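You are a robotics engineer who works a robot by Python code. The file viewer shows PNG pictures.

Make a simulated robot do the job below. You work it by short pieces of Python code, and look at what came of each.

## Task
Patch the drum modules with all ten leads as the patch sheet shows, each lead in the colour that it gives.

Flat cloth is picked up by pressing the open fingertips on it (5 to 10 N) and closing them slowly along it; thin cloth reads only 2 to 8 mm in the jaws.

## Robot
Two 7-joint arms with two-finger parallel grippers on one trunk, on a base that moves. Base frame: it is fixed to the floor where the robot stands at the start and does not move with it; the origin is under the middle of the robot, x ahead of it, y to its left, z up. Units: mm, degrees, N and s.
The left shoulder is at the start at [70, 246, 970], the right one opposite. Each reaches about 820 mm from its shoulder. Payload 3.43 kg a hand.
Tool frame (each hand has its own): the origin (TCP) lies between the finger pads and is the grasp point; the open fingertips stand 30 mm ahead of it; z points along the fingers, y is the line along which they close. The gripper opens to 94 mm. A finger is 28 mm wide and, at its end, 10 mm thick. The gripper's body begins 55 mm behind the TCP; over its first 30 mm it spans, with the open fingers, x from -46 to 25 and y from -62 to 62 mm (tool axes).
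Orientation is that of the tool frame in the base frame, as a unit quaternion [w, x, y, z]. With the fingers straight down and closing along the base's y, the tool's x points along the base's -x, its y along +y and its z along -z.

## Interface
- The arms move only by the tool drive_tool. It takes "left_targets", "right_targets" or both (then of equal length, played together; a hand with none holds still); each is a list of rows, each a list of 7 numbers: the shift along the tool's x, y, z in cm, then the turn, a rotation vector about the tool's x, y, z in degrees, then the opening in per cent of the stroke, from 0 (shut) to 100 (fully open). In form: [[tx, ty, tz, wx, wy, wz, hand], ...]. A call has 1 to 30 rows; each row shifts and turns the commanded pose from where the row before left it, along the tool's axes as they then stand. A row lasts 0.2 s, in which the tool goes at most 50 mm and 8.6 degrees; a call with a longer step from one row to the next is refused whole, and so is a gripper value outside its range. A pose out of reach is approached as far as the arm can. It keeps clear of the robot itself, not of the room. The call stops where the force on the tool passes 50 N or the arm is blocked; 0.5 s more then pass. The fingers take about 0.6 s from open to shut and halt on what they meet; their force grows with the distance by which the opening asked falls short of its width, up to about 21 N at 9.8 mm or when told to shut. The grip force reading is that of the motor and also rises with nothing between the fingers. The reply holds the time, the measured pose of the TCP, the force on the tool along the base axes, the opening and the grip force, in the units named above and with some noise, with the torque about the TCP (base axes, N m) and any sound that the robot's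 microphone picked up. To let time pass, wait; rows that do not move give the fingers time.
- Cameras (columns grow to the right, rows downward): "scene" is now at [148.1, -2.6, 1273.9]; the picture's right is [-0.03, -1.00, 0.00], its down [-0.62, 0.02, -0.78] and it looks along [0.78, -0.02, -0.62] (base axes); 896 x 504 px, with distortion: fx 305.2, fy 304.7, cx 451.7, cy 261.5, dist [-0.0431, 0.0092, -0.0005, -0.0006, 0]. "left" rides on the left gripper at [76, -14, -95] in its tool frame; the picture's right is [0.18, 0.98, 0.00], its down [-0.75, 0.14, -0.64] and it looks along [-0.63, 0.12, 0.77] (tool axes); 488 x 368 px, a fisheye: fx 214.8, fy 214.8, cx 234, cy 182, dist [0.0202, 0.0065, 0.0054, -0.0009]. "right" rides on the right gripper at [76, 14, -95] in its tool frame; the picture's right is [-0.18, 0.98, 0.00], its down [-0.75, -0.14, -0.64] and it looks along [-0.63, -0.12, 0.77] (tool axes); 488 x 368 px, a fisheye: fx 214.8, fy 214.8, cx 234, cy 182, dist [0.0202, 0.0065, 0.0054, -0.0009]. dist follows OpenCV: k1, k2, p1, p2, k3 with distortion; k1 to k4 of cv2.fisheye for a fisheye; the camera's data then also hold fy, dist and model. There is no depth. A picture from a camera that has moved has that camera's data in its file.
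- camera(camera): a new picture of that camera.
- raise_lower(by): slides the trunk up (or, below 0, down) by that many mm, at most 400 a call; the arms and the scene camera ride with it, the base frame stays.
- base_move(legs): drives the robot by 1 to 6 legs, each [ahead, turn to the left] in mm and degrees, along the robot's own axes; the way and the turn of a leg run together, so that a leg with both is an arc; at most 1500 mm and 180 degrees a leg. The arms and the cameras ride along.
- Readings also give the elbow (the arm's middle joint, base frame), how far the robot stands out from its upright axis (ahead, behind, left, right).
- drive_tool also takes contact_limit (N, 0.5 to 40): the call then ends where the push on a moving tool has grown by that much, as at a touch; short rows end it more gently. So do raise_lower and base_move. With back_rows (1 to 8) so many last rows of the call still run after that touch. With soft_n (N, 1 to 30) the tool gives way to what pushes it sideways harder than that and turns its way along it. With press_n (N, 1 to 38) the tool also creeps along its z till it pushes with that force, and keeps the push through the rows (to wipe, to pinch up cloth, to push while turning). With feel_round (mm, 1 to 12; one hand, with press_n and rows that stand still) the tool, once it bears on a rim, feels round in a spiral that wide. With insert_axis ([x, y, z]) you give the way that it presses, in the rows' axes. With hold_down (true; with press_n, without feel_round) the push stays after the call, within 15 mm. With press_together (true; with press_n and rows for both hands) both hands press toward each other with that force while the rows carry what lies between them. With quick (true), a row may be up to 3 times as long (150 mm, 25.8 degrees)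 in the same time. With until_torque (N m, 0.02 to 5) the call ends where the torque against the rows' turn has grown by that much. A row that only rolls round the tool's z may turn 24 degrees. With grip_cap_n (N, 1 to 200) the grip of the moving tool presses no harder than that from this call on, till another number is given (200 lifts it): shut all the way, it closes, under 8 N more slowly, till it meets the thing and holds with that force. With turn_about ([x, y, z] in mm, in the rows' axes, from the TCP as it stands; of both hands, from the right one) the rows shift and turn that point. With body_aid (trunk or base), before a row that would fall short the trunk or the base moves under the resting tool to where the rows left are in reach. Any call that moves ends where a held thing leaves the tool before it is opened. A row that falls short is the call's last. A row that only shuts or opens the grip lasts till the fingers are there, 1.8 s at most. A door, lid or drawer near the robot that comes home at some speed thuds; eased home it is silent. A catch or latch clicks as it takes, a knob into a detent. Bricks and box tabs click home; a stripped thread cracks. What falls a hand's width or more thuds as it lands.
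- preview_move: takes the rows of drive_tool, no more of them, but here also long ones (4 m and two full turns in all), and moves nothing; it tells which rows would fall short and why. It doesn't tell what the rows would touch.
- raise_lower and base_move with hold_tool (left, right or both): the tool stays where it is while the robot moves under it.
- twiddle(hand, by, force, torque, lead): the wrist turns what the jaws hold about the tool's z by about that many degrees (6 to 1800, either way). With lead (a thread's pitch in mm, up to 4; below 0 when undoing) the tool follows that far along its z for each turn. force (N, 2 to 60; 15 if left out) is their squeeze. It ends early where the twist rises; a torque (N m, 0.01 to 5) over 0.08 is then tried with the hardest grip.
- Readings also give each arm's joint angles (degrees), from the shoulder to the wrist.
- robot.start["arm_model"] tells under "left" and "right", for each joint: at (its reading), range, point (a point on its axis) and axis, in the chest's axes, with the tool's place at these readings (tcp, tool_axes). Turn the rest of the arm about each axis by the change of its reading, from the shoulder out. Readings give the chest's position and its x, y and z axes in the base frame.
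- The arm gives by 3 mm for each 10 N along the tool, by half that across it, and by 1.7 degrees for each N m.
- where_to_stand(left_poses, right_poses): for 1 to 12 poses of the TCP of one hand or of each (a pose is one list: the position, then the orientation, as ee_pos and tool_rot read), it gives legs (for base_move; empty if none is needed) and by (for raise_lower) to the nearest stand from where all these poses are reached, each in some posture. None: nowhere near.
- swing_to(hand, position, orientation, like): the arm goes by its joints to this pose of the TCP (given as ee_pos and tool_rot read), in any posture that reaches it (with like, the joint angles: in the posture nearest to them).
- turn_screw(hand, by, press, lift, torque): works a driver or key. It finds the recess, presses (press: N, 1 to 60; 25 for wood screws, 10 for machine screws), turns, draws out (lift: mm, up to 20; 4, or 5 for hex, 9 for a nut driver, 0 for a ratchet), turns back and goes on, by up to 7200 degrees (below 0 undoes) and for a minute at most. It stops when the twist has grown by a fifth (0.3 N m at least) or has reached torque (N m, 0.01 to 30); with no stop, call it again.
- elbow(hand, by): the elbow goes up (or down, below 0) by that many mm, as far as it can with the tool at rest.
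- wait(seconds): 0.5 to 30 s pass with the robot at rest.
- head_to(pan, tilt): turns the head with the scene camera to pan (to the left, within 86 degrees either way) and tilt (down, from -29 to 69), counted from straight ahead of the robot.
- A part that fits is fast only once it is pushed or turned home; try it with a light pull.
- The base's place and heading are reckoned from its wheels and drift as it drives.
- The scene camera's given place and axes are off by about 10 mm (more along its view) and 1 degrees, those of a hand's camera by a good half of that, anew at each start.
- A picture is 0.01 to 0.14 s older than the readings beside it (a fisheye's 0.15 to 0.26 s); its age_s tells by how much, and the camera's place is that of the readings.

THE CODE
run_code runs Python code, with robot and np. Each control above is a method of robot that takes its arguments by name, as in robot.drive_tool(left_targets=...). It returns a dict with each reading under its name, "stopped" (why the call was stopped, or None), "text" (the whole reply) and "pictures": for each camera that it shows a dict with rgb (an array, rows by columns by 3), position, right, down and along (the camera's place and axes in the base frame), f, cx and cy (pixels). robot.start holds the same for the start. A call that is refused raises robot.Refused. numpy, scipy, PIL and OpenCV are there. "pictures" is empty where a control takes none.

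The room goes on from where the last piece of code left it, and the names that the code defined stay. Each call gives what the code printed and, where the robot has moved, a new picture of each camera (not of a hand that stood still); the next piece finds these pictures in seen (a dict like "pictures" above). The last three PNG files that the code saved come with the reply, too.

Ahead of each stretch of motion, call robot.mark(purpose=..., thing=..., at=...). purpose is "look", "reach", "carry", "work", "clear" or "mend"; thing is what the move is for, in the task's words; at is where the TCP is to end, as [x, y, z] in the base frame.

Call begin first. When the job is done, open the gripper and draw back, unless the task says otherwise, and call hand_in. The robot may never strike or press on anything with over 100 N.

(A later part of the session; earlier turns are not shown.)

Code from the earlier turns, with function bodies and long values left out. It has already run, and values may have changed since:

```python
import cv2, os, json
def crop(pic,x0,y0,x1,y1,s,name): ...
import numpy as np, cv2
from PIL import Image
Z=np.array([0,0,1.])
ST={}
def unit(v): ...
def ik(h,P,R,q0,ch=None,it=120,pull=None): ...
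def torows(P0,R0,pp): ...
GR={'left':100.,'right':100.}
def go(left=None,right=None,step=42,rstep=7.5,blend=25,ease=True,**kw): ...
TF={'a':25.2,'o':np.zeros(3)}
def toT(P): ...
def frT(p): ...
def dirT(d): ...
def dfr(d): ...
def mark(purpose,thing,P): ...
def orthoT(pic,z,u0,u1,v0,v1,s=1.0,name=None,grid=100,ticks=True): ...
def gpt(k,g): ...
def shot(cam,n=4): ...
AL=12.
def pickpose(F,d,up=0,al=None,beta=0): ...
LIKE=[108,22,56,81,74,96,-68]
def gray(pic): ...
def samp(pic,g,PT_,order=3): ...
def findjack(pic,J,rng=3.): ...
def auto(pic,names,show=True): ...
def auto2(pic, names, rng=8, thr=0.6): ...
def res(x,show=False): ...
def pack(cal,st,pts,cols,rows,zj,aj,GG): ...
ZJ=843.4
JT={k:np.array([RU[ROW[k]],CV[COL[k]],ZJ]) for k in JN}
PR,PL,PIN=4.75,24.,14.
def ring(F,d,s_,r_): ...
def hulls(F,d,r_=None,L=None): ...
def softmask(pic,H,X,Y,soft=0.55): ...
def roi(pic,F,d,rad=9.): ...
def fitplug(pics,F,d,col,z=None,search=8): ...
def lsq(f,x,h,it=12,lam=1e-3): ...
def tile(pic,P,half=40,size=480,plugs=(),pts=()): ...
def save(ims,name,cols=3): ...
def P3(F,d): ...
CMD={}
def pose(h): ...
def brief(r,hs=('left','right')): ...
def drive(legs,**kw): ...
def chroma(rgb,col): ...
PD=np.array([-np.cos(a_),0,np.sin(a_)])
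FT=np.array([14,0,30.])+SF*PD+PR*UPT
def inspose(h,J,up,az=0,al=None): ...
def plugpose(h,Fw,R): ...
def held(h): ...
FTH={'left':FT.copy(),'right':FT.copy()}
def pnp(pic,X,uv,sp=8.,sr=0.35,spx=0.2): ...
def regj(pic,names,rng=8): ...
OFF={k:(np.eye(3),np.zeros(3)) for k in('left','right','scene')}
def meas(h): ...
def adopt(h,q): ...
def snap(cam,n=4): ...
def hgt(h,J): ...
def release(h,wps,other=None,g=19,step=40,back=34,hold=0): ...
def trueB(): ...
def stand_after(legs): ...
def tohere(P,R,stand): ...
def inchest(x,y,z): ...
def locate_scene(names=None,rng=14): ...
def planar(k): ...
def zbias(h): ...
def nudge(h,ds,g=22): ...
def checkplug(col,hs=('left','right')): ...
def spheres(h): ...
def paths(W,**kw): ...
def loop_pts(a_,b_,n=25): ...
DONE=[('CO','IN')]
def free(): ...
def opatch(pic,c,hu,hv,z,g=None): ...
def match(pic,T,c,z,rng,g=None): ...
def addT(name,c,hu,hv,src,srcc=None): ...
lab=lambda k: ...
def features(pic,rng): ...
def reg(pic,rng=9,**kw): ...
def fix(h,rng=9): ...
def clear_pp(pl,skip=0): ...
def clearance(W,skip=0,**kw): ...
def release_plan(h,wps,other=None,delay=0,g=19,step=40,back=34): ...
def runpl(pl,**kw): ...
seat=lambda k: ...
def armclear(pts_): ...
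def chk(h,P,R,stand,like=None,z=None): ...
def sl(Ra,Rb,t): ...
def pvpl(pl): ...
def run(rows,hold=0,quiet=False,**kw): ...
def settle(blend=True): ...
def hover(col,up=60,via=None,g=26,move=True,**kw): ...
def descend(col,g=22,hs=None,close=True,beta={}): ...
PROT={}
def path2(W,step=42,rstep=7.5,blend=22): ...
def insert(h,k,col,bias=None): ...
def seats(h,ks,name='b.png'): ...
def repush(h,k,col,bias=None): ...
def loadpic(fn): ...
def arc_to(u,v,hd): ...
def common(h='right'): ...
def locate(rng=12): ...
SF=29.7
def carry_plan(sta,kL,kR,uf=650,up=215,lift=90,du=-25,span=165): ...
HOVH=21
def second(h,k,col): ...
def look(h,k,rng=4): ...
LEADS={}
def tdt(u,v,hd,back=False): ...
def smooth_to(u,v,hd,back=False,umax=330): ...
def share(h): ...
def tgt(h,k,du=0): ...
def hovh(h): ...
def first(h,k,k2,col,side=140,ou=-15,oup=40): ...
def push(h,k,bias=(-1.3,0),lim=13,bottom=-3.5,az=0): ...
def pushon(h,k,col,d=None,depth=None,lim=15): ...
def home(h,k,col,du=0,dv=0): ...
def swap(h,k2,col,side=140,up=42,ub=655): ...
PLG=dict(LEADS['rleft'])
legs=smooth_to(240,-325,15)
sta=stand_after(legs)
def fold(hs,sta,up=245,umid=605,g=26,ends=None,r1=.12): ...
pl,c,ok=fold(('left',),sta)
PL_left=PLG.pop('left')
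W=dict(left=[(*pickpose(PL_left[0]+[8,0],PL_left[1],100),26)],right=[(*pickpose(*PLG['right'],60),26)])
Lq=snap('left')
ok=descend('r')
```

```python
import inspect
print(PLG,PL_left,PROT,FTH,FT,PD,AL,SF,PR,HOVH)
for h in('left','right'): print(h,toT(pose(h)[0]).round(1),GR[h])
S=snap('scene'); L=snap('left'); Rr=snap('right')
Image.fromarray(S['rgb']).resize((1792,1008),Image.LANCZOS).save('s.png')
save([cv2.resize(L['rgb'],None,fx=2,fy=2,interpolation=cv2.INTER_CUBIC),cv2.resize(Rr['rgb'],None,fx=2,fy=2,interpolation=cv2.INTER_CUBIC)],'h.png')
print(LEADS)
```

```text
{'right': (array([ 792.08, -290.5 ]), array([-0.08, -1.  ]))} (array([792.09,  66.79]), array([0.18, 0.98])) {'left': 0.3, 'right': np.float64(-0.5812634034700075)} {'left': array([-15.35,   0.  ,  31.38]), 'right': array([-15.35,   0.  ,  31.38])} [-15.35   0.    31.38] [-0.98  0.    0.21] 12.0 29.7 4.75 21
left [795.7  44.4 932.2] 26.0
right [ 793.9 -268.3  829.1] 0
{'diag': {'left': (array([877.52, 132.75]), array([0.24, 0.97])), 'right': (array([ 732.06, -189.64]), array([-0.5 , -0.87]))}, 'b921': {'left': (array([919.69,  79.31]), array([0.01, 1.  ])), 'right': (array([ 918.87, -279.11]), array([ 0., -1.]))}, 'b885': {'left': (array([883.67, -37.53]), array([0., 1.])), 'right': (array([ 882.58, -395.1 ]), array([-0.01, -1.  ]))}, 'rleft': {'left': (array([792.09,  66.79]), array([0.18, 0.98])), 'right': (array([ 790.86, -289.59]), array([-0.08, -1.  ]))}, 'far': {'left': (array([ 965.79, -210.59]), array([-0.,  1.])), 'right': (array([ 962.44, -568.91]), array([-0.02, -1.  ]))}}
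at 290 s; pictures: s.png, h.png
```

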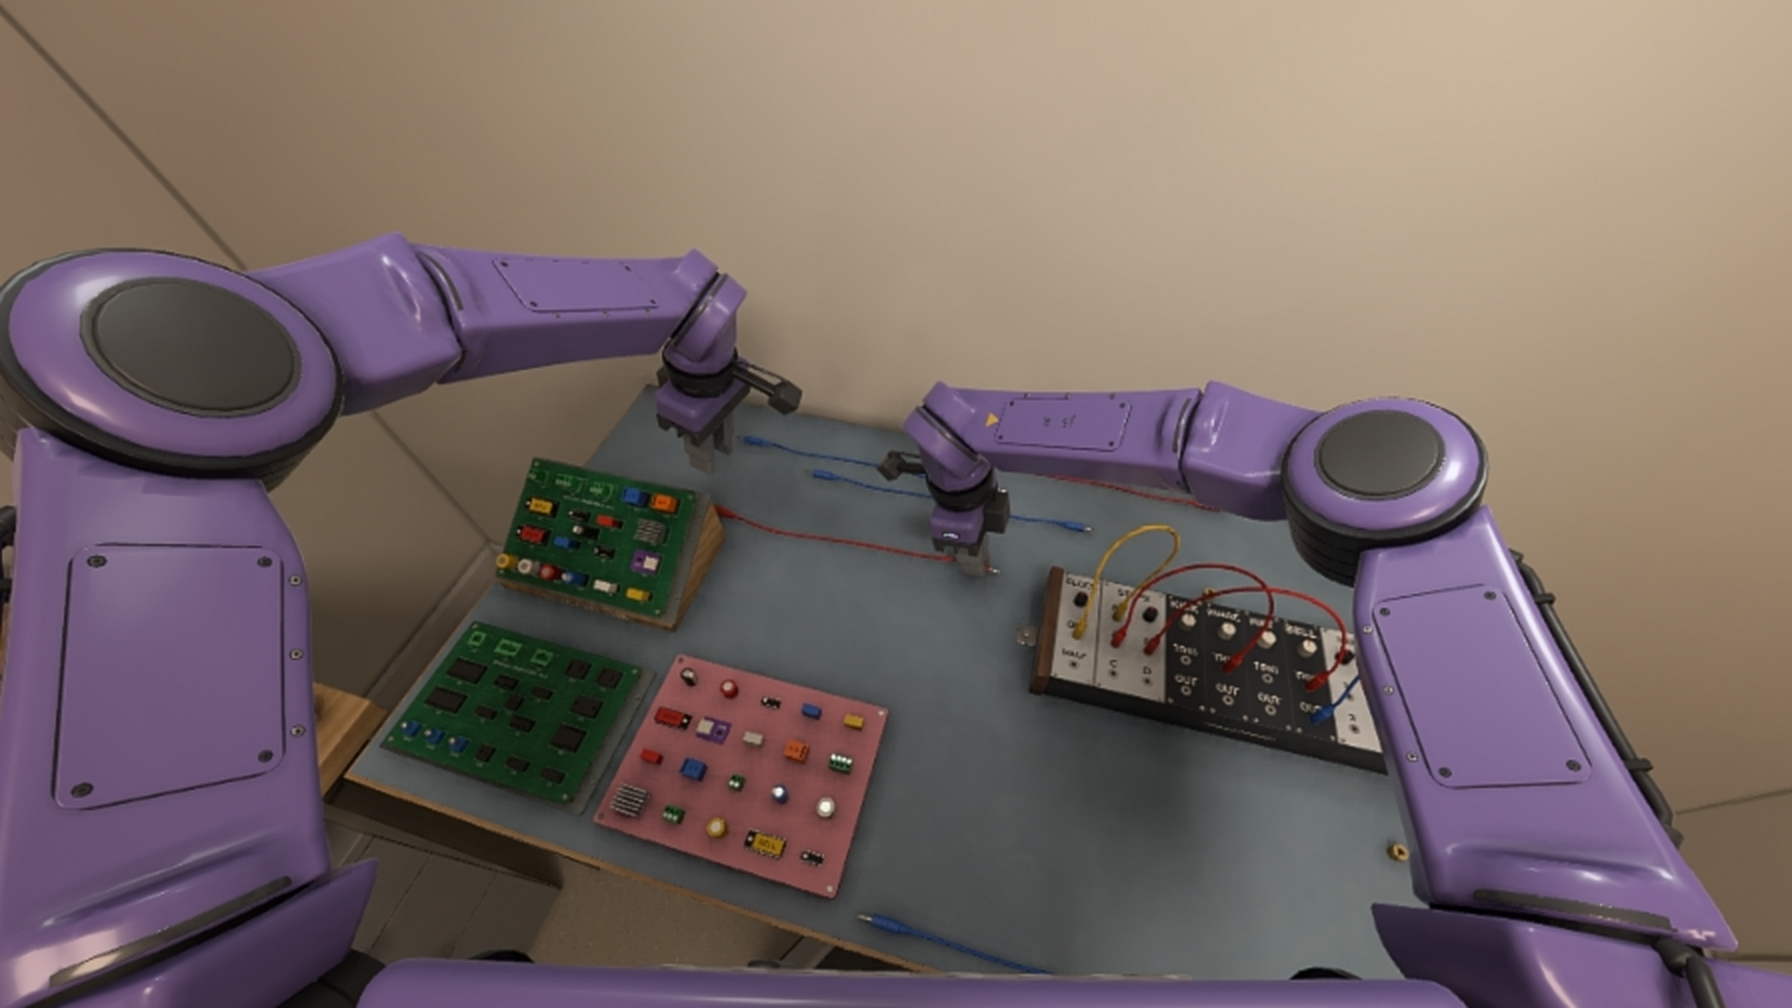

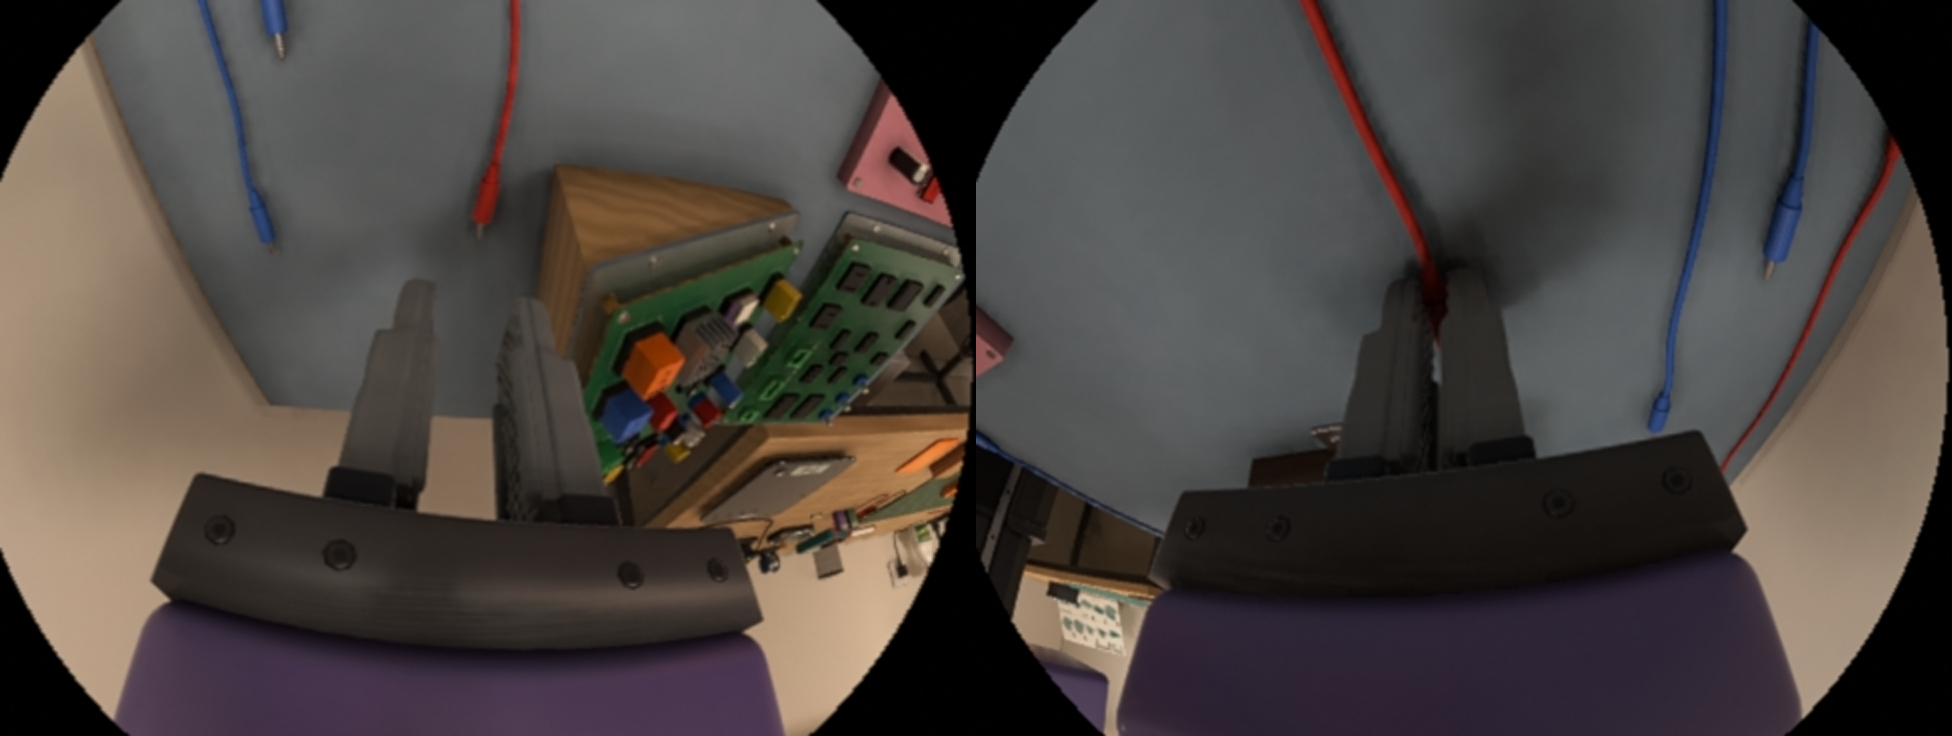

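```python
P,R=pose('right'); D=dfr([26,-62,0])
Fp=np.array([793.,5.]); dp=unit(np.array([0.02,1.]))
Pl,Rl=pickpose(Fp,dp,60)
P0,R0=pose('left')
W={'right':[(P+8*Z+.08*D,R,0),(P+8*Z+D,R,0)],'left':[(P0+.1*(Pl-P0)*[1,1,0],R0,26),(Pl,Rl,26)]}
pl=path2(W,step=20,blend=6); c=clear_pp(pl); print(pvpl(pl)); print(toT(Pl).round(1))
for P_,R_,g_ in pl['left']:
    C=toT(np.array([[x,y,z] for x in(-46,25) for y in(-62,62) for z in(-55,)])@R_.T+P_); print(C[np.argmax(C[:,1]-C[:,0])].round(0),end=' ')
assert c['hh']>10
mark("carry","red lead, clear of the raised board",P+8*Z+D)
r=runpl(pl)
PLG={'left':(Fp,dp)}; hover('r',move=False)
```

```text
rows 5 hand-hand 74 (row 4) span max 304; right loops 92 (row 4) wall 122; left loops 264 (row 4) wall 151; 
every row is in reach
True
[792.6 -17.2 891.9]
[740.  79. 993.] [737.  61. 982.] [735.  43. 971.] [732.  25. 960.] [731.  18. 955.] right T [ 819.9 -330.3  837.1] err [-0.4 -0.1  1.7] F [0.3 0.1 0.1] w 8.8 gf 20.5 q [102, 19, 54, 78, 80, 88, -45]
left T [792.6 -17.2 891.9] err [ 1.7 -1.1 -0. ] F [-0.7 -0.1  0.5] w 23.8 gf 0.1 q [118, 10, 33, 74, 106, 73, -84]
left [792.22  10.05] moved [-0.8  5.1] {'r': np.float64(4.79), 'rms': 0.09, 'yaw': np.float64(95.4)}
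at 292 s; pictures: scene, right, left, a.png
```

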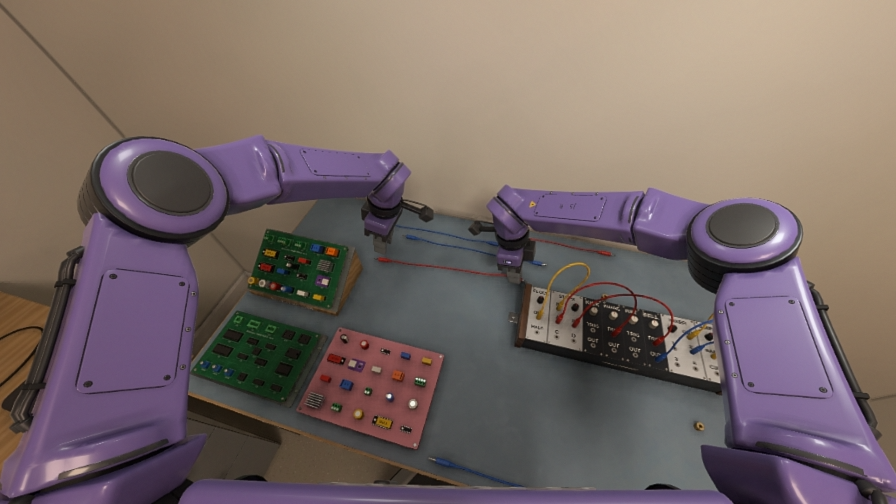

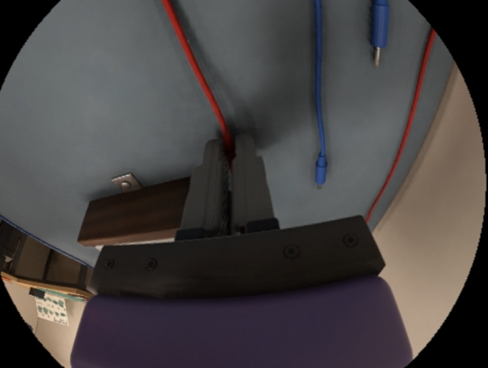

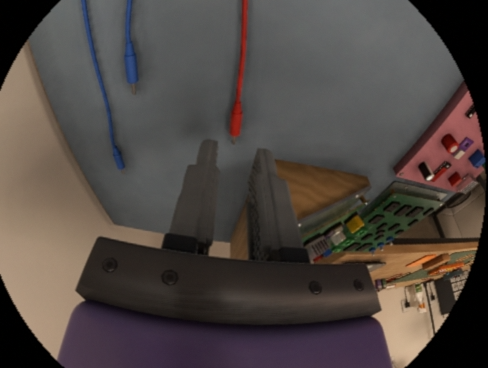

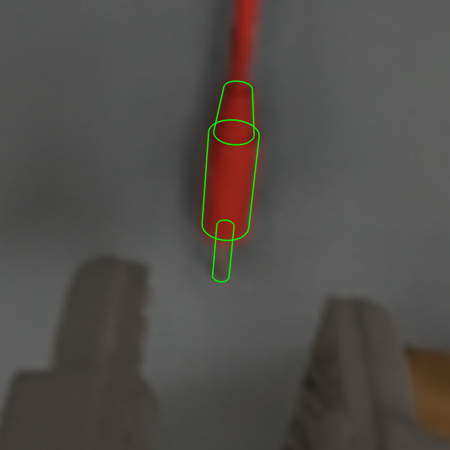

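```python
P_,R_=pickpose(*PLG['left'],0)
C=toT(np.array([[x,y,z] for x in(-46,25) for y in(-62,62) for z in(-55,)])@R_.T+P_); print(C.round(0))
mark("reach","red lead",P_)
ok=descend('r'); print(ok,PROT)
```

```text
[[853.  27. 895.]
 [729.  15. 895.]
 [859. -42. 880.]
 [736. -54. 880.]]
left Fz 5.4 corner z 800.0 plug in tool [-10.5  -0.7  30.3] {'r': np.float64(4.28), 'rms': 0.122, 'yaw': np.float64(95.4)}
NOT CLOSED
False {'left': np.float64(-3.1382105513882745), 'right': np.float64(-0.5812634034700075)}
at 295 s; pictures: scene, left, a.png
```

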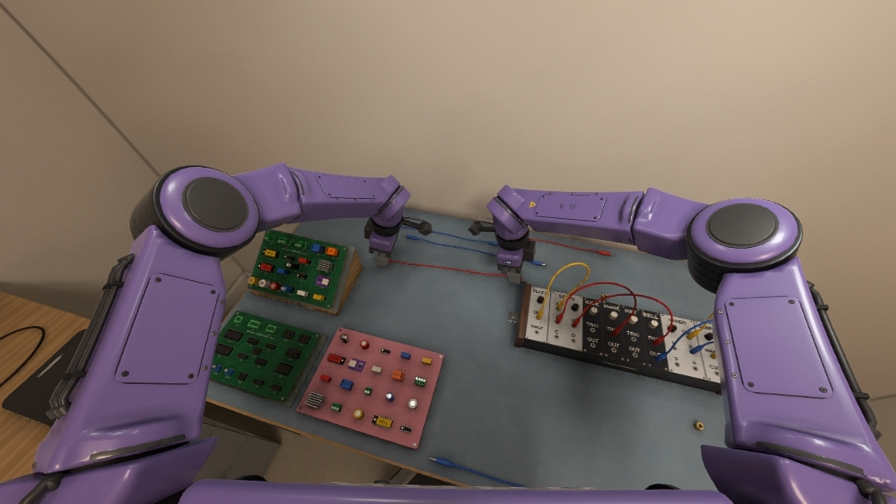

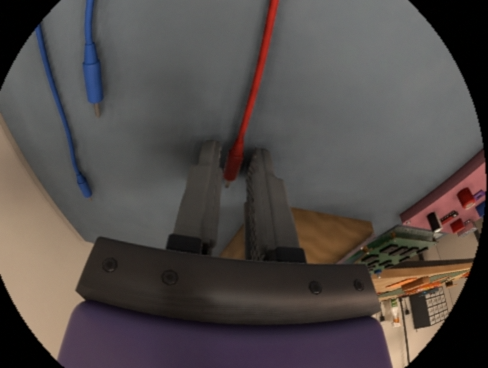

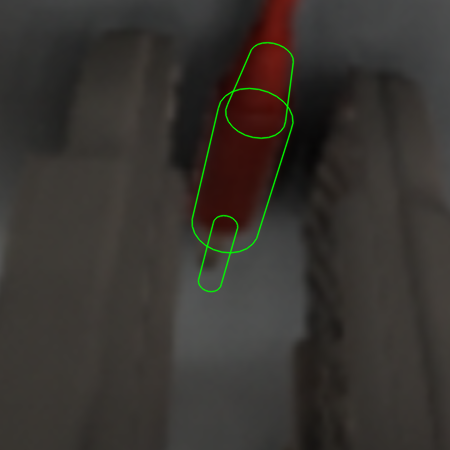

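```python
h='left'; P,R=pose(h); print('err',dirT(meas(h)[0]-P).round(1))
d=unit((R@PD)*[1,1,0])
r=run({h:torows(P,R,[(P-2.8*d+1.0*Z,R,22),(P-2.8*d,R,22)])},hold=2)
def inhand(h,col):
    pic=snap(h,6); P,R=pose(h); zt=(P+R@np.array([14,0,30.]))[2]; F2,d2,info=fitplug(pic,toT(P+R@FT)[:2],PLG[h][1],col,z=zt+PR,search=0); X=(frT([*F2,zt+PR])-P)@R
    print(h,'Fz',ST[h+'_force'][2],'plug in tool',X.round(1),info); PROT[h]=-13.6-X[0]; save([tile(pic,P+R@FT,45,450,[(P+R@FT,R@PD)]),tile(pic,P+R@FT,45,450)],'a.png'); return X
X=inhand(h,'r')
```

```text
err [-0.3  2.1  1.9]
left T [794.6 -14.9 830.4] err [-0.6  3.3  2.3] F [-2.9  3.6  7.9] w 20.4 gf 0.1 q [110, 9, 32, 69, 105, 70, -77]
left Fz 7.9 plug in tool [-12.5  -0.9  30.8] {'r': np.float64(4.22), 'rms': 0.134, 'yaw': np.float64(94.9)}
at 296 s; pictures: scene, a.png
```

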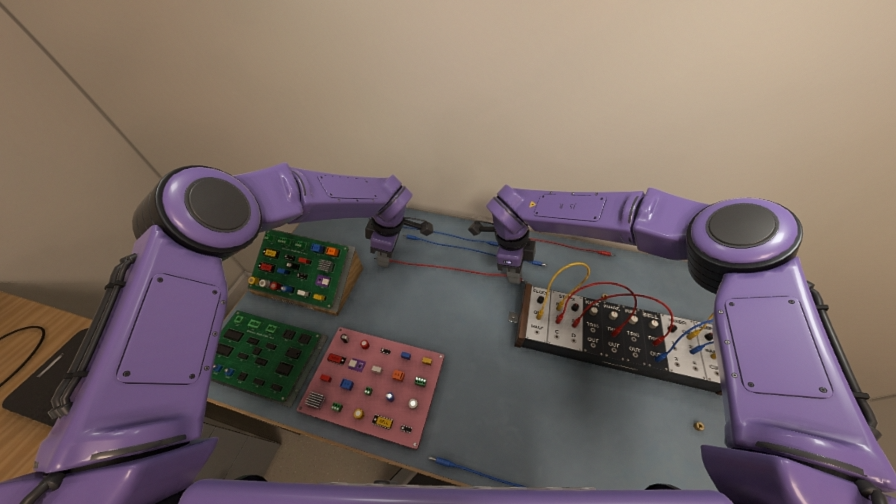

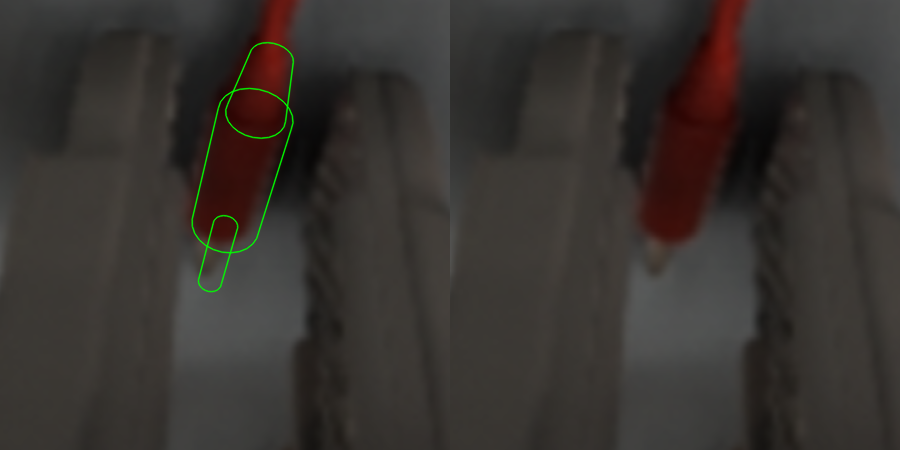

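```python
P,R=pose('left')
r=run({'left':torows(P,R,[(P+0.5*Z,R,0)])}); 
if ST['left_opening']>12 if 'left_opening' in ST else False: print('?')
PROT['left']=-0.5
legs=smooth_to(135,-470,0,back=True); print(legs); sta=stand_after(legs)
W=carry_plan(sta,'C','KT',uf=660,du=-10,up=205); pl=path2(W); c=clear_pp(pl); print(pvpl(pl))
print(JT['C'],JT['KT'],JT['A'],JT['B'],JT['ST'],DONE)
for h in W:
    for k in(('C',) if h=='left' else ('KT',)): chk(h,*inspose(h,JT[k],0),sta)
q=snap('left'); save([tile(q,held('left')[0],45,450,[held('left')])],'a.png')
```

```text
left T [794.6 -14.9 830.9] err [-0.8  1.5  1.5] F [-1.2  1.7  2.4] w 8.8 gf 21.0 q [110, 8, 31, 69, 106, 69, -77]
[[-34.3, 49.1], [-117.8, 0.0], [-43.8, -62.7]]
left [ 715. -127. 1070.]
right [ 754. -288. 1070.]
rows 20 hand-hand 51 (row 19) span max 291; left loops 225 (row 19) wall 149; right loops 51 (row 9) wall 125; 
every row is in reach
True
[ 672.17 -435.18  843.4 ] [ 706.17 -507.55  843.4 ] [ 706.17 -435.18  843.4 ] [ 706.17 -469.15  843.4 ] [ 706.17 -548.42  843.4 ] [('CO', 'IN'), ('MO', 'MAIN'), ('A', 'ST'), ('B', 'BT'), ('BO', 'M2')]
   left [ 91.  14.  50. 112. -37. 114.  91.] err 0.0 elbow [ 491. -174. 1113.] wrist [ 459. -435.  904.] forearm clear 195
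   right [ 92.  15.  50. 107. -32. 106.  95.] err 0.0 elbow [ 491. -769. 1115.] wrist [ 493. -507.  904.] forearm clear 144
at 296 s; pictures: scene, left, a.png
```

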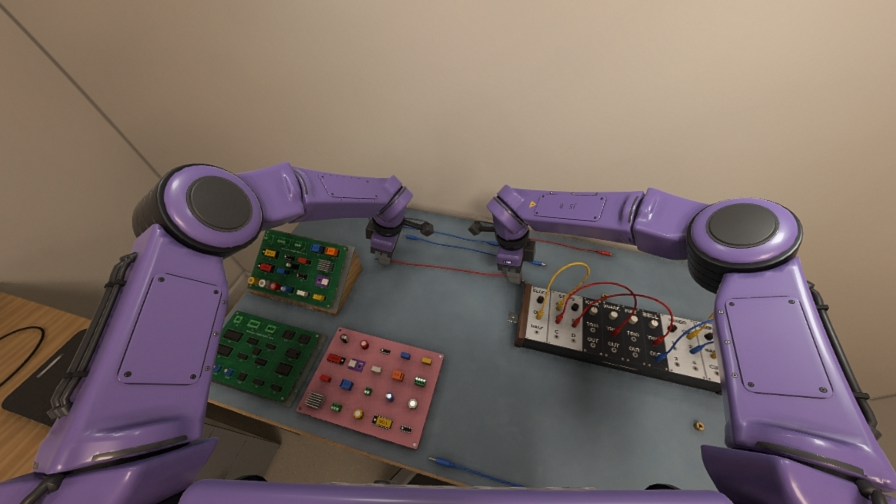

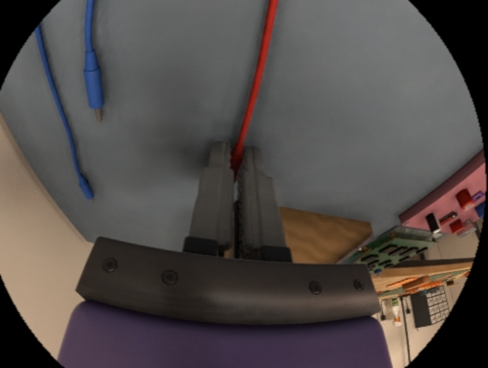

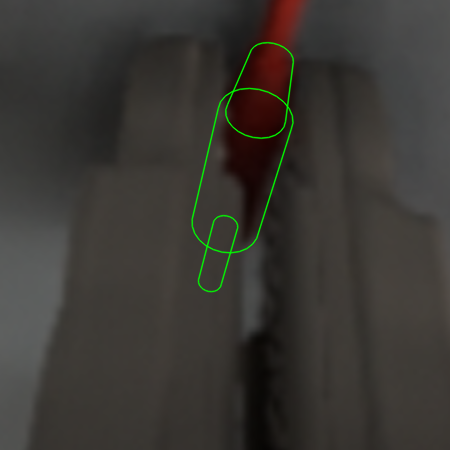

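```python
mark("carry","red lead to STEPS C and KICK TRIG",inspose('right',[660,-553,ZJ],205)[0])
r=runpl(pl); assert not r.get('stopped')
r=drive(legs); settle(); q=fix('left',16); share('left'); q2=fix('right',6)
for h in('left','right'): print(h,toT(held(h)[0]).round(1))
save([tile(q,held('left')[0],60,450,[held('left')]),tile(q2,held('right')[0],60,450,[held('right')])],'a.png')
```

```text
left T [ 715.2 -127.2 1069.9] err [0.3 2.6 0.7] F [-0.3 -0.1  0. ] w 8.8 gf 21.0 q [143, 21, 44, 136, 5, 91, 106]
right T [ 754.  -287.6 1069.9] err [0.3 1.4 0.3] F [ 0.1 -0.9  0. ] w 8.8 gf 21.1 q [120, 35, 62, 136, -10, 106, 80]
base T [ 139.6 -473.7    0. ] hd -1.7 chest z 1123.6 out [531.0, 272.0, 404.0, 464.0]
left T [ 635.6 -386.3 1070.1] err [] F [-1.1 -0.9 -0.8] w 8.8 gf 21.6 q [143, 21, 44, 136, 5, 91, 106]
right T [ 632.9 -553.2 1069.3] err [] F [ 0.2 -1.5  0.3] w 8.8 gf 21.4 q [120, 35, 62, 136, -10, 106, 80]
  reg left [-5.26 -8.02 -1.74  0.08 -0.19 -0.24] n 7 rms 0.25 lSO lHO MIXER M1 M3 M4 CUE | out []
too few ['lM1']
NO FIX right
left [ 658.2 -394.8 1047.3]
right [ 655.3 -561.1 1047.8]
Traceback (most recent call last):
  File "code105", line 5, in <module>
    save([tile(q,held('left')[0],60,450,[held('left')]),tile(q2,held('right')[0],60,450,[held('right')])],'a.png')
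                                                        ~~~~^^^^^^^^^^^^^^^^^^^^^^^^^^^^^^^^^^^^^^^^^^^^
  File "code33", line 60, in tile
    c=proj(pic,P)[0]; s_=size/(2*half); M=np.array([[s_,0,size/2-c[0]*s_],[0,s_,size/2-c[1]*s_]])
      ~~~~^^^^^^^
  File "code2", line 32, in proj
    return projc(pic,(P-pic['position'])@axes(pic).T)
                        ~~~^^^^^^^^^^^^
TypeError: 'NoneType' object is not subscriptable
at 308 s; pictures: scene, right, left
```

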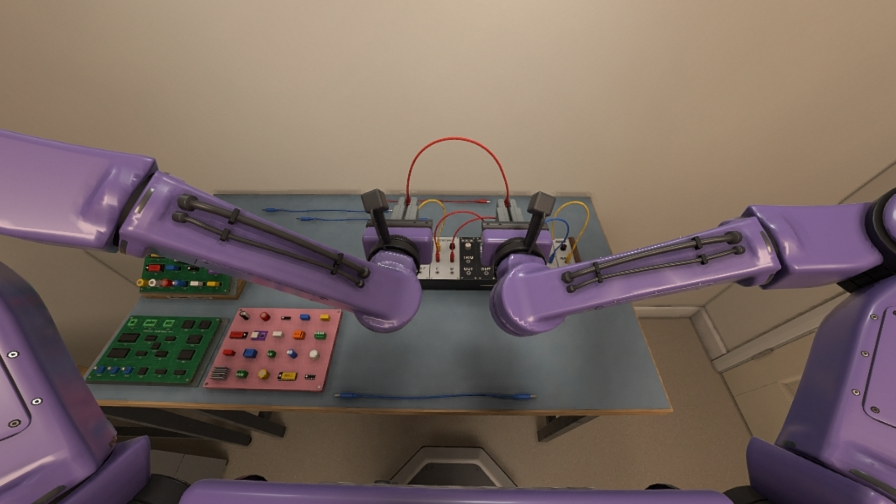

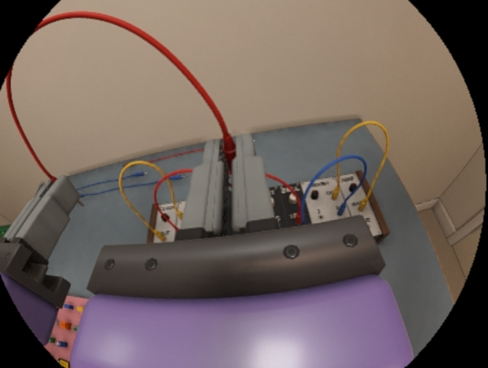

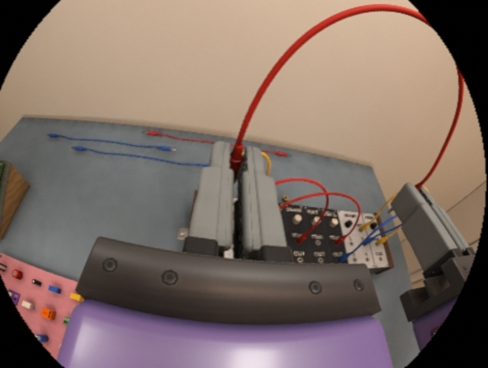

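```python
def dry(f,*a,**k):
    g=globals(); sv=g['runpl'],g['mark']; out={}
    g['runpl']=lambda pl,**kw: out.setdefault('pl',pl); g['mark']=lambda *a:None
    try: f(*a,**k)
    finally: g['runpl'],g['mark']=sv
    return out.get('pl')
pl=dry(first,'right','KT','C','red')
for h in pl: print(h,[tuple(toT(P+R@FT).round(0).astype(int).tolist()) for P,R,g in pl[h]])
```

```text
rows 7 hand-hand 29 (row 4) span max 163; right loops 20 (row 6) wall 292; left loops 45 (row 3) wall 339; 
every row is in reach
right [(657, -554, 1028), (661, -543, 996), (665, -531, 964), (668, -519, 932), (673, -508, 899), (699, -508, 876), (704, -508, 864)]
left [(658, -391, 1030), (658, -385, 1001), (658, -379, 972), (657, -374, 943), (657, -368, 914), (655, -368, 892), (657, -368, 883)]
at 308 s; pictures: scene
```

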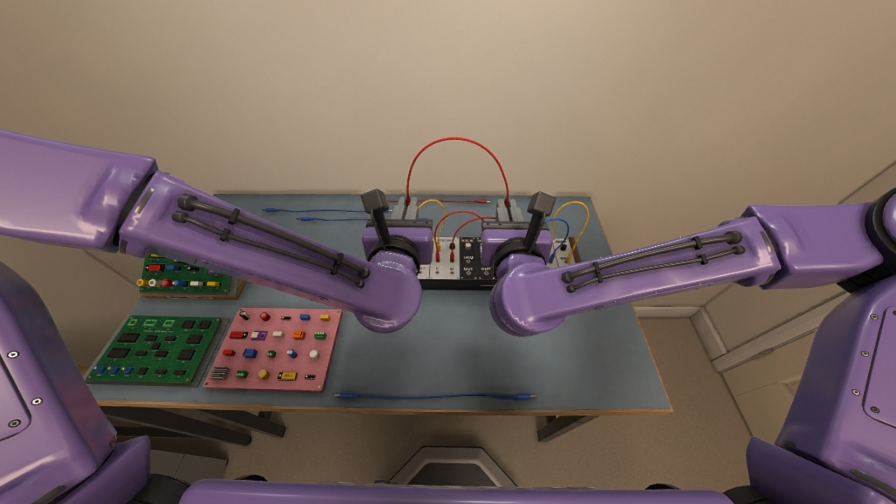

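```python
r=first('right','KT','C','red'); q,qo=look('right','KT')
```

```text
rows 7 hand-hand 29 (row 4) span max 163; right loops 20 (row 6) wall 292; left loops 45 (row 3) wall 339; 
every row is in reach
right T [ 677.  -508.   885.9] err [-0.8 -0.9  0.4] F [-0.2 -0.4  0.3] w 8.8 gf 21.0 q [96, 14, 50, 109, -28, 105, 95]
left T [ 629.7 -367.6  904.9] err [-0.4 -2.4  1.5] F [ 0.1 -0.4  0.5] w 8.8 gf 20.9 q [120, 6, 29, 128, -19, 107, 120]
  reg right [ 0.72 -0.58 -1.15 -0.04 -0.07  0.06] n 19 rms 0.11 lHALF lC lM4 lCUE lM1 lM3 lHT lSO lHO lBO HALF C SO HT HO M1 M3 M4 CUE | out []
  reg left [ 0.84 -1.14  0.75 -0.01  0.04  0.01] n 8 rms 0.13 lC lD lKO C D KT KO M1 | out []
   over KT [-1.6 -1.6 20.2] F [0.8 0.4 0.4]
at 310 s; pictures: scene, right, left, a.png
```

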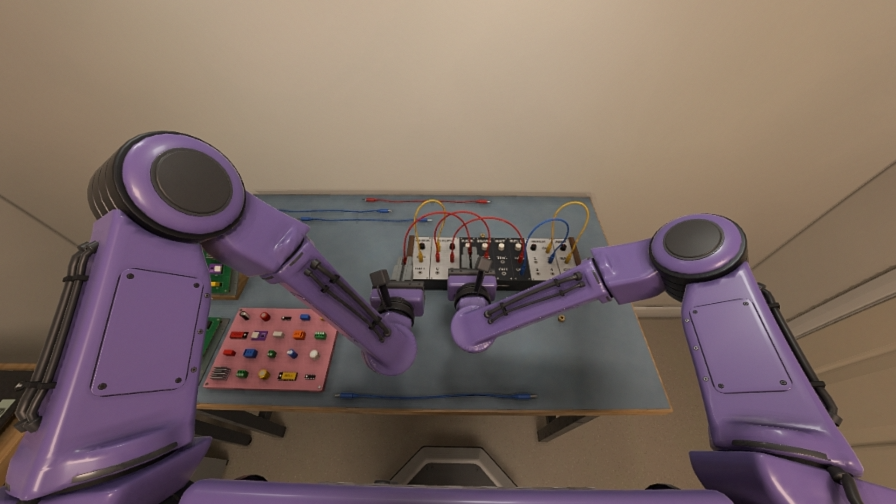

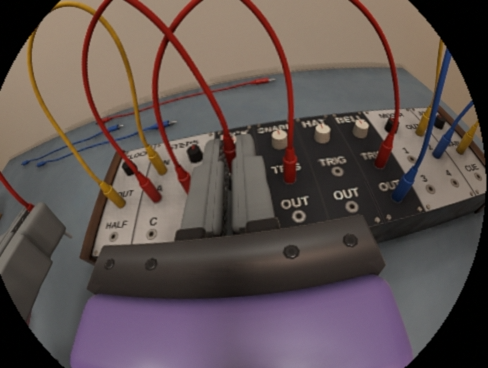

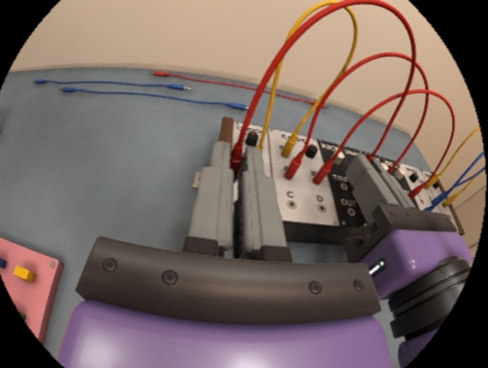

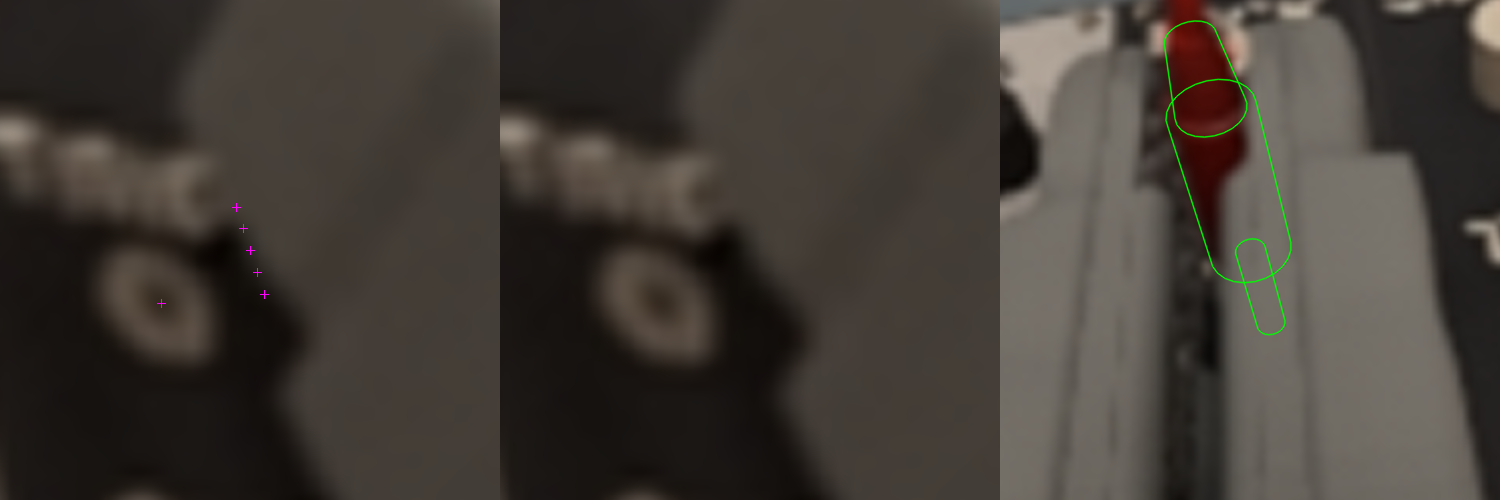

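```python
ok=home('right','KT','red'); print(ok)
```

```text
right T [ 677.  -508.   861.9] err [-2.1 -0.6  4.3] F [-1.8 -5.9 13.5] w 8.8 gf 20.5 q [93, 12, 49, 106, -30, 106, 96]
  | heard: snap
   height [-3.5 -1.1  1.7]
True
at 314 s; pictures: scene, right
```

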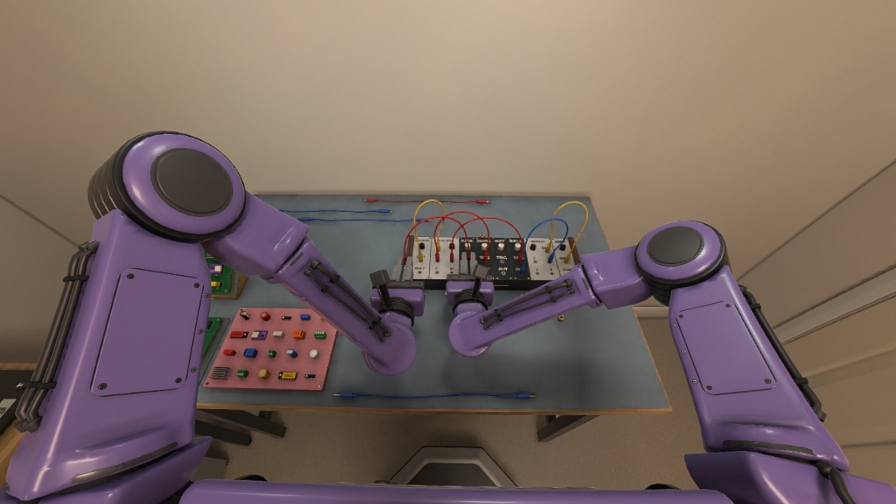

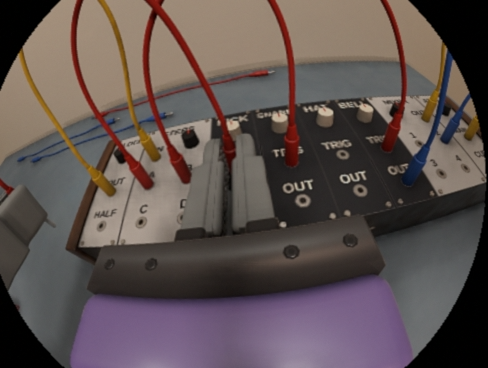

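```python
pl=dry(swap,'right','C','red')
c=clear_pp(pl,3); assert c['left']>3 and c['right']>3
r=swap('right','C','red'); q,qo=look('left','C')
```

```text
rows 8 hand-hand 5 (row 4) span max 152; left loops 33 (row 7) wall 327; right loops 41 (row 7) wall 292; 
rows 8 hand-hand 14 (row 4) span max 152; left loops 33 (row 7) wall 327; right loops 41 (row 7) wall 292; 
rows 8 hand-hand 21 (row 6) span max 152; left loops 33 (row 7) wall 327; right loops 41 (row 7) wall 292; 
every row is in reach
rows 8 hand-hand 21 (row 6) span max 152; left loops 33 (row 7) wall 327; right loops 41 (row 7) wall 292; 
rows 8 hand-hand 5 (row 4) span max 152; left loops 33 (row 7) wall 327; right loops 41 (row 7) wall 292; 
rows 8 hand-hand 14 (row 4) span max 152; left loops 33 (row 7) wall 327; right loops 41 (row 7) wall 292; 
rows 8 hand-hand 21 (row 6) span max 152; left loops 33 (row 7) wall 327; right loops 41 (row 7) wall 292; 
every row is in reach
left T [ 642.8 -434.9  885.9] err [ 0.4 -0.9 -0.4] F [-0.1  0.3  0.1] w 8.8 gf 20.7 q [113, -2, 35, 116, -13, 107, 117]
right T [ 627.5 -575.2  906.9] err [ 0.2  1.8 -1.1] F [ 1.1 -0.1  1.1] w 17.7 gf 0.1 q [104, 24, 43, 127, -34, 112, 96]
  reg left [ 0.72  1.4  -1.06  0.07  0.12  0.19] n 10 rms 0.10 lHALF lHT lKO lSO lHO HALF KO SO HT HO | out []
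  reg right [ 0.74  2.06 -0.76 -0.1   0.05 -0.17] n 13 rms 0.13 lC lD lM4 lCUE lM1 lM3 C D KO M1 M3 M4 CUE | out []
   over C [-1.3  1.3 20. ] F [-0.2 -0.8 -0.3]
at 317 s; pictures: scene, right, left, a.png
```

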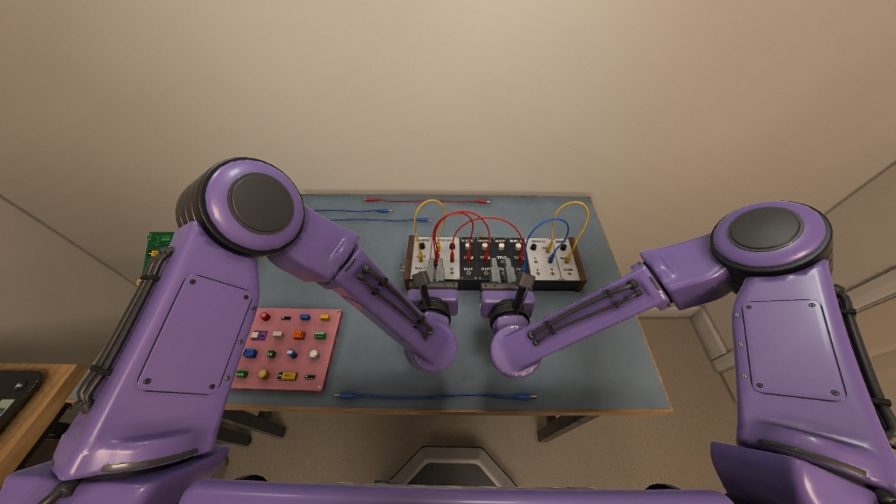

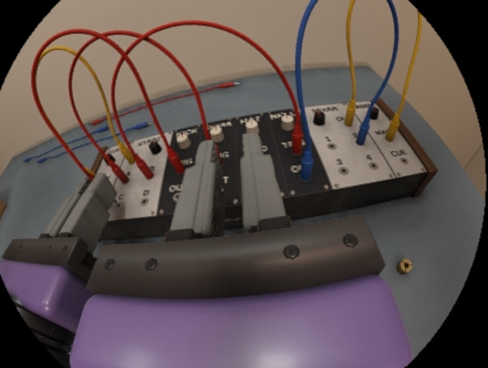

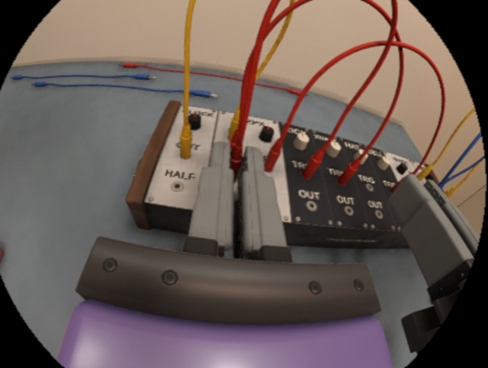

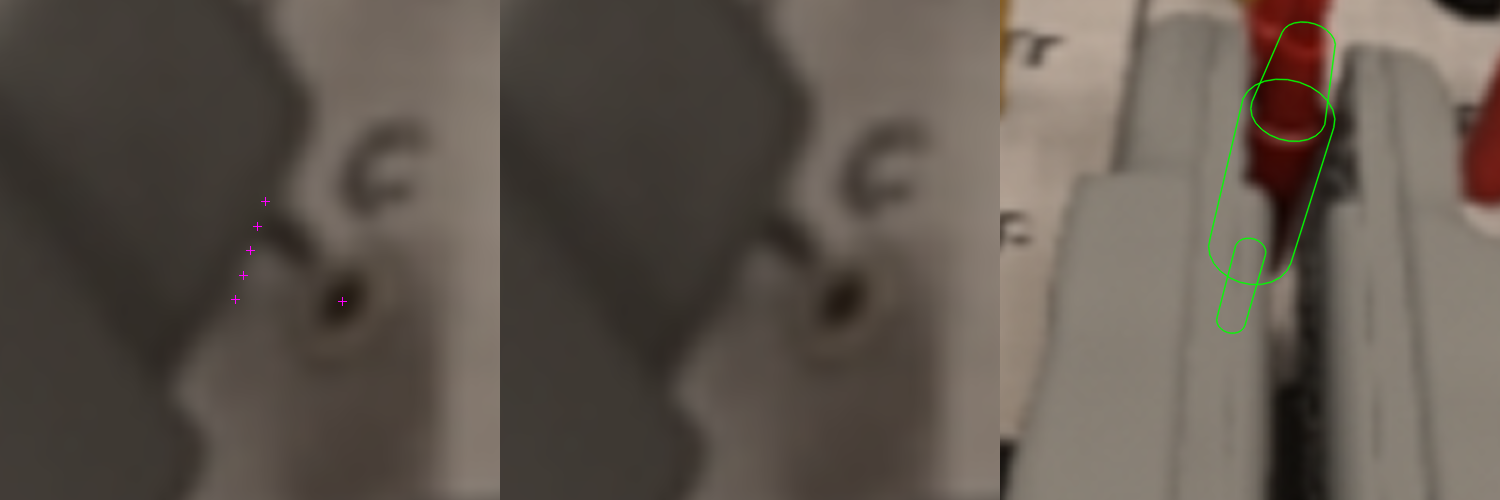

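```python
ok=home('left','C','red'); print(ok)
```

```text
STOPPED: stopped in row 18 (left hand): the force on the tool changed by as much as was asked; the commanded pose now l
left T [ 641.2 -435.5  867.1] err [-1.5 -0.6  5.4] F [-1.1 -0.4  0.2] w 8.8 gf 21.0 q [110, -5, 33, 114, -15, 109, 118]
  | heard: snap
   height [-3.1 -0.3  2.6]
True
at 321 s; pictures: scene, left
```

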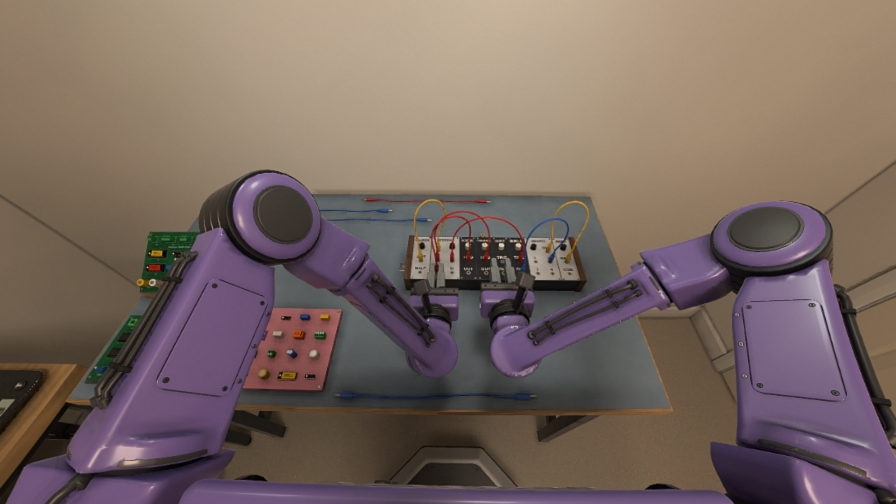

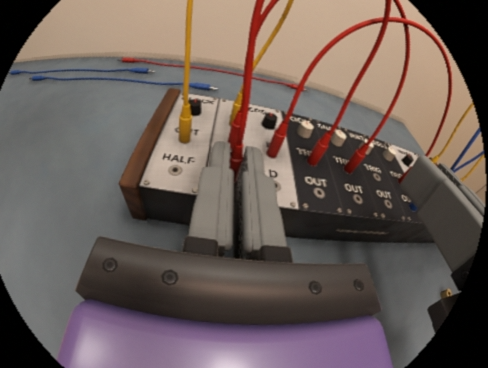

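```python
DONE.append(('C','KT'))
PLG=dict(LEADS['b921']); 
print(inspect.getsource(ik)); print(LIKE)
for st in[(300,-330,15),(310,-300,14),(310,-250,10),(320,-300,12)]:
    legs=smooth_to(*st); sta=stand_after(legs); print(st,legs)
    for h in PLG:
        like=np.array([110,9,32,69,105,70,-77.]) if h=='left' else np.array([102,19,54,78,80,88,-45.])
        chk(h,*pickpose(*PLG[h],0),sta,like=like)
```

```text
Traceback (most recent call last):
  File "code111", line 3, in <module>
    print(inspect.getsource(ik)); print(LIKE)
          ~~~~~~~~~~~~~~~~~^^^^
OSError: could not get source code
at 321 s; pictures: none, as the robot has not moved
```

```python
print(DONE,LIKE)
LKL=np.array([110,9,32,69,105,70,-77.]); LKR=np.array([102,19,54,78,80,88,-45.])
for st in[(300,-330,15),(320,-330,20),(310,-250,10),(320,-300,12)]:
    legs=smooth_to(*st); sta=stand_after(legs); print(st,legs)
    for h in PLG:
        chk(h,*pickpose(*PLG[h],0),sta,like=LKL if h=='left' else LKR)
print([j['range'] for j in robot.start['arm_model']['left']['joints']] if 'joints' in robot.start['arm_model']['left'] else robot.start['arm_model']['left'].keys())
```

```text
[('CO', 'IN'), ('MO', 'MAIN'), ('A', 'ST'), ('B', 'BT'), ('BO', 'M2'), ('C', 'KT')] [108, 22, 56, 81, 74, 96, -68]
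(300, -330, 15) [[31.9, 45.7], [172.4, 0.0], [21.0, -30.1]]
   left [  84.   -4.   32.    9.  108.   90. -120.] err 3.4 elbow [ 587.  -35. 1070.] wrist [ 915.   17. 1018.] forearm clear 328
   right [ 93.   1.  55.  45.  83.  94. -64.] err 0.0 elbow [ 706. -454. 1125.] wrist [ 919. -217. 1018.] forearm clear 46
(320, -330, 20) [[28.6, 41.0], [196.8, 0.0], [14.2, -20.4]]
   left [  88.   -7.   28.   17.  114.   85. -116.] err 6.4 elbow [ 586.  -24. 1091.] wrist [ 912.   16. 1019.] forearm clear 341
   right [ 98.  13.  55.  64.  82.  90. -52.] err 0.0 elbow [ 754. -478. 1149.] wrist [ 919. -217. 1018.] forearm clear 78
(310, -250, 10) [[40.9, 58.6], [220.9, 0.0], [33.5, -48.0]]
   left [102.   6.  33.  49. 107.  76. -93.] err 0.0 elbow [ 618.   68. 1158.] wrist [ 919.   18. 1018.] forearm clear 410
   right [ 97.   8.  55.  59.  82.  90. -61.] err 0.0 elbow [ 710. -448. 1144.] wrist [ 919. -217. 1018.] forearm clear 62
(320, -300, 12) [[33.5, 48.0], [203.0, 0.0], [24.7, -35.4]]
   left [101.   8.  33.  48. 107.  75. -98.] err 0.0 elbow [ 614.   41. 1155.] wrist [ 919.   18. 1018.] forearm clear 399
   right [ 96.   4.  56.  56.  82.  91. -59.] err 0.0 elbow [ 723. -462. 1139.] wrist [ 919. -217. 1018.] forearm clear 61
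dict_keys(['at', 'range', 'point', 'axis', 'slides', 'tcp', 'tool_axes'])
at 321 s; pictures: none, as the robot has not moved
```

```python
OFF['scene']=planar('left')
legs=smooth_to(312,-280,11); sta=stand_after(legs); print(legs)
pl,c,ok=fold(['left'],sta)
assert ok and c['hh']>12 and c['left']>10 and c['right']>10
mark("reach","blue lead",pickpose(*PLG['left'],0)[0])
r=runpl(pl); assert not r.get('stopped'); common('left')
S=snap('scene'); crop(S,380,180,620,300,6,'a.png')
```

```text
[[37.6, 53.8], [204.9, 0.0], [29.6, -42.4]]
left to [ 795. -266. 1077.]
right to [ 732. -573. 1077.]
rows 21 hand-hand 32 (row 0) span max 291; left loops 40 (row 4) wall 153; right loops 44 (row 4) wall 205; 
every row is in reach
left T [ 795.1 -265.7 1076.9] err [1.4 0.8 0.1] F [-0.   0.1  0.5] w 24.1 gf 0.1 q [120, 8, 40, 41, 96, 109, -118]
right T [ 732.3 -573.3 1076.9] err [ 1.   1.6 -1. ] F [-0.3 -0.1  0.2] w 25.1 gf 0.1 q [123, 1, 48, 51, 94, 115, -83]
at 328 s; pictures: scene, right, left, a.png
```

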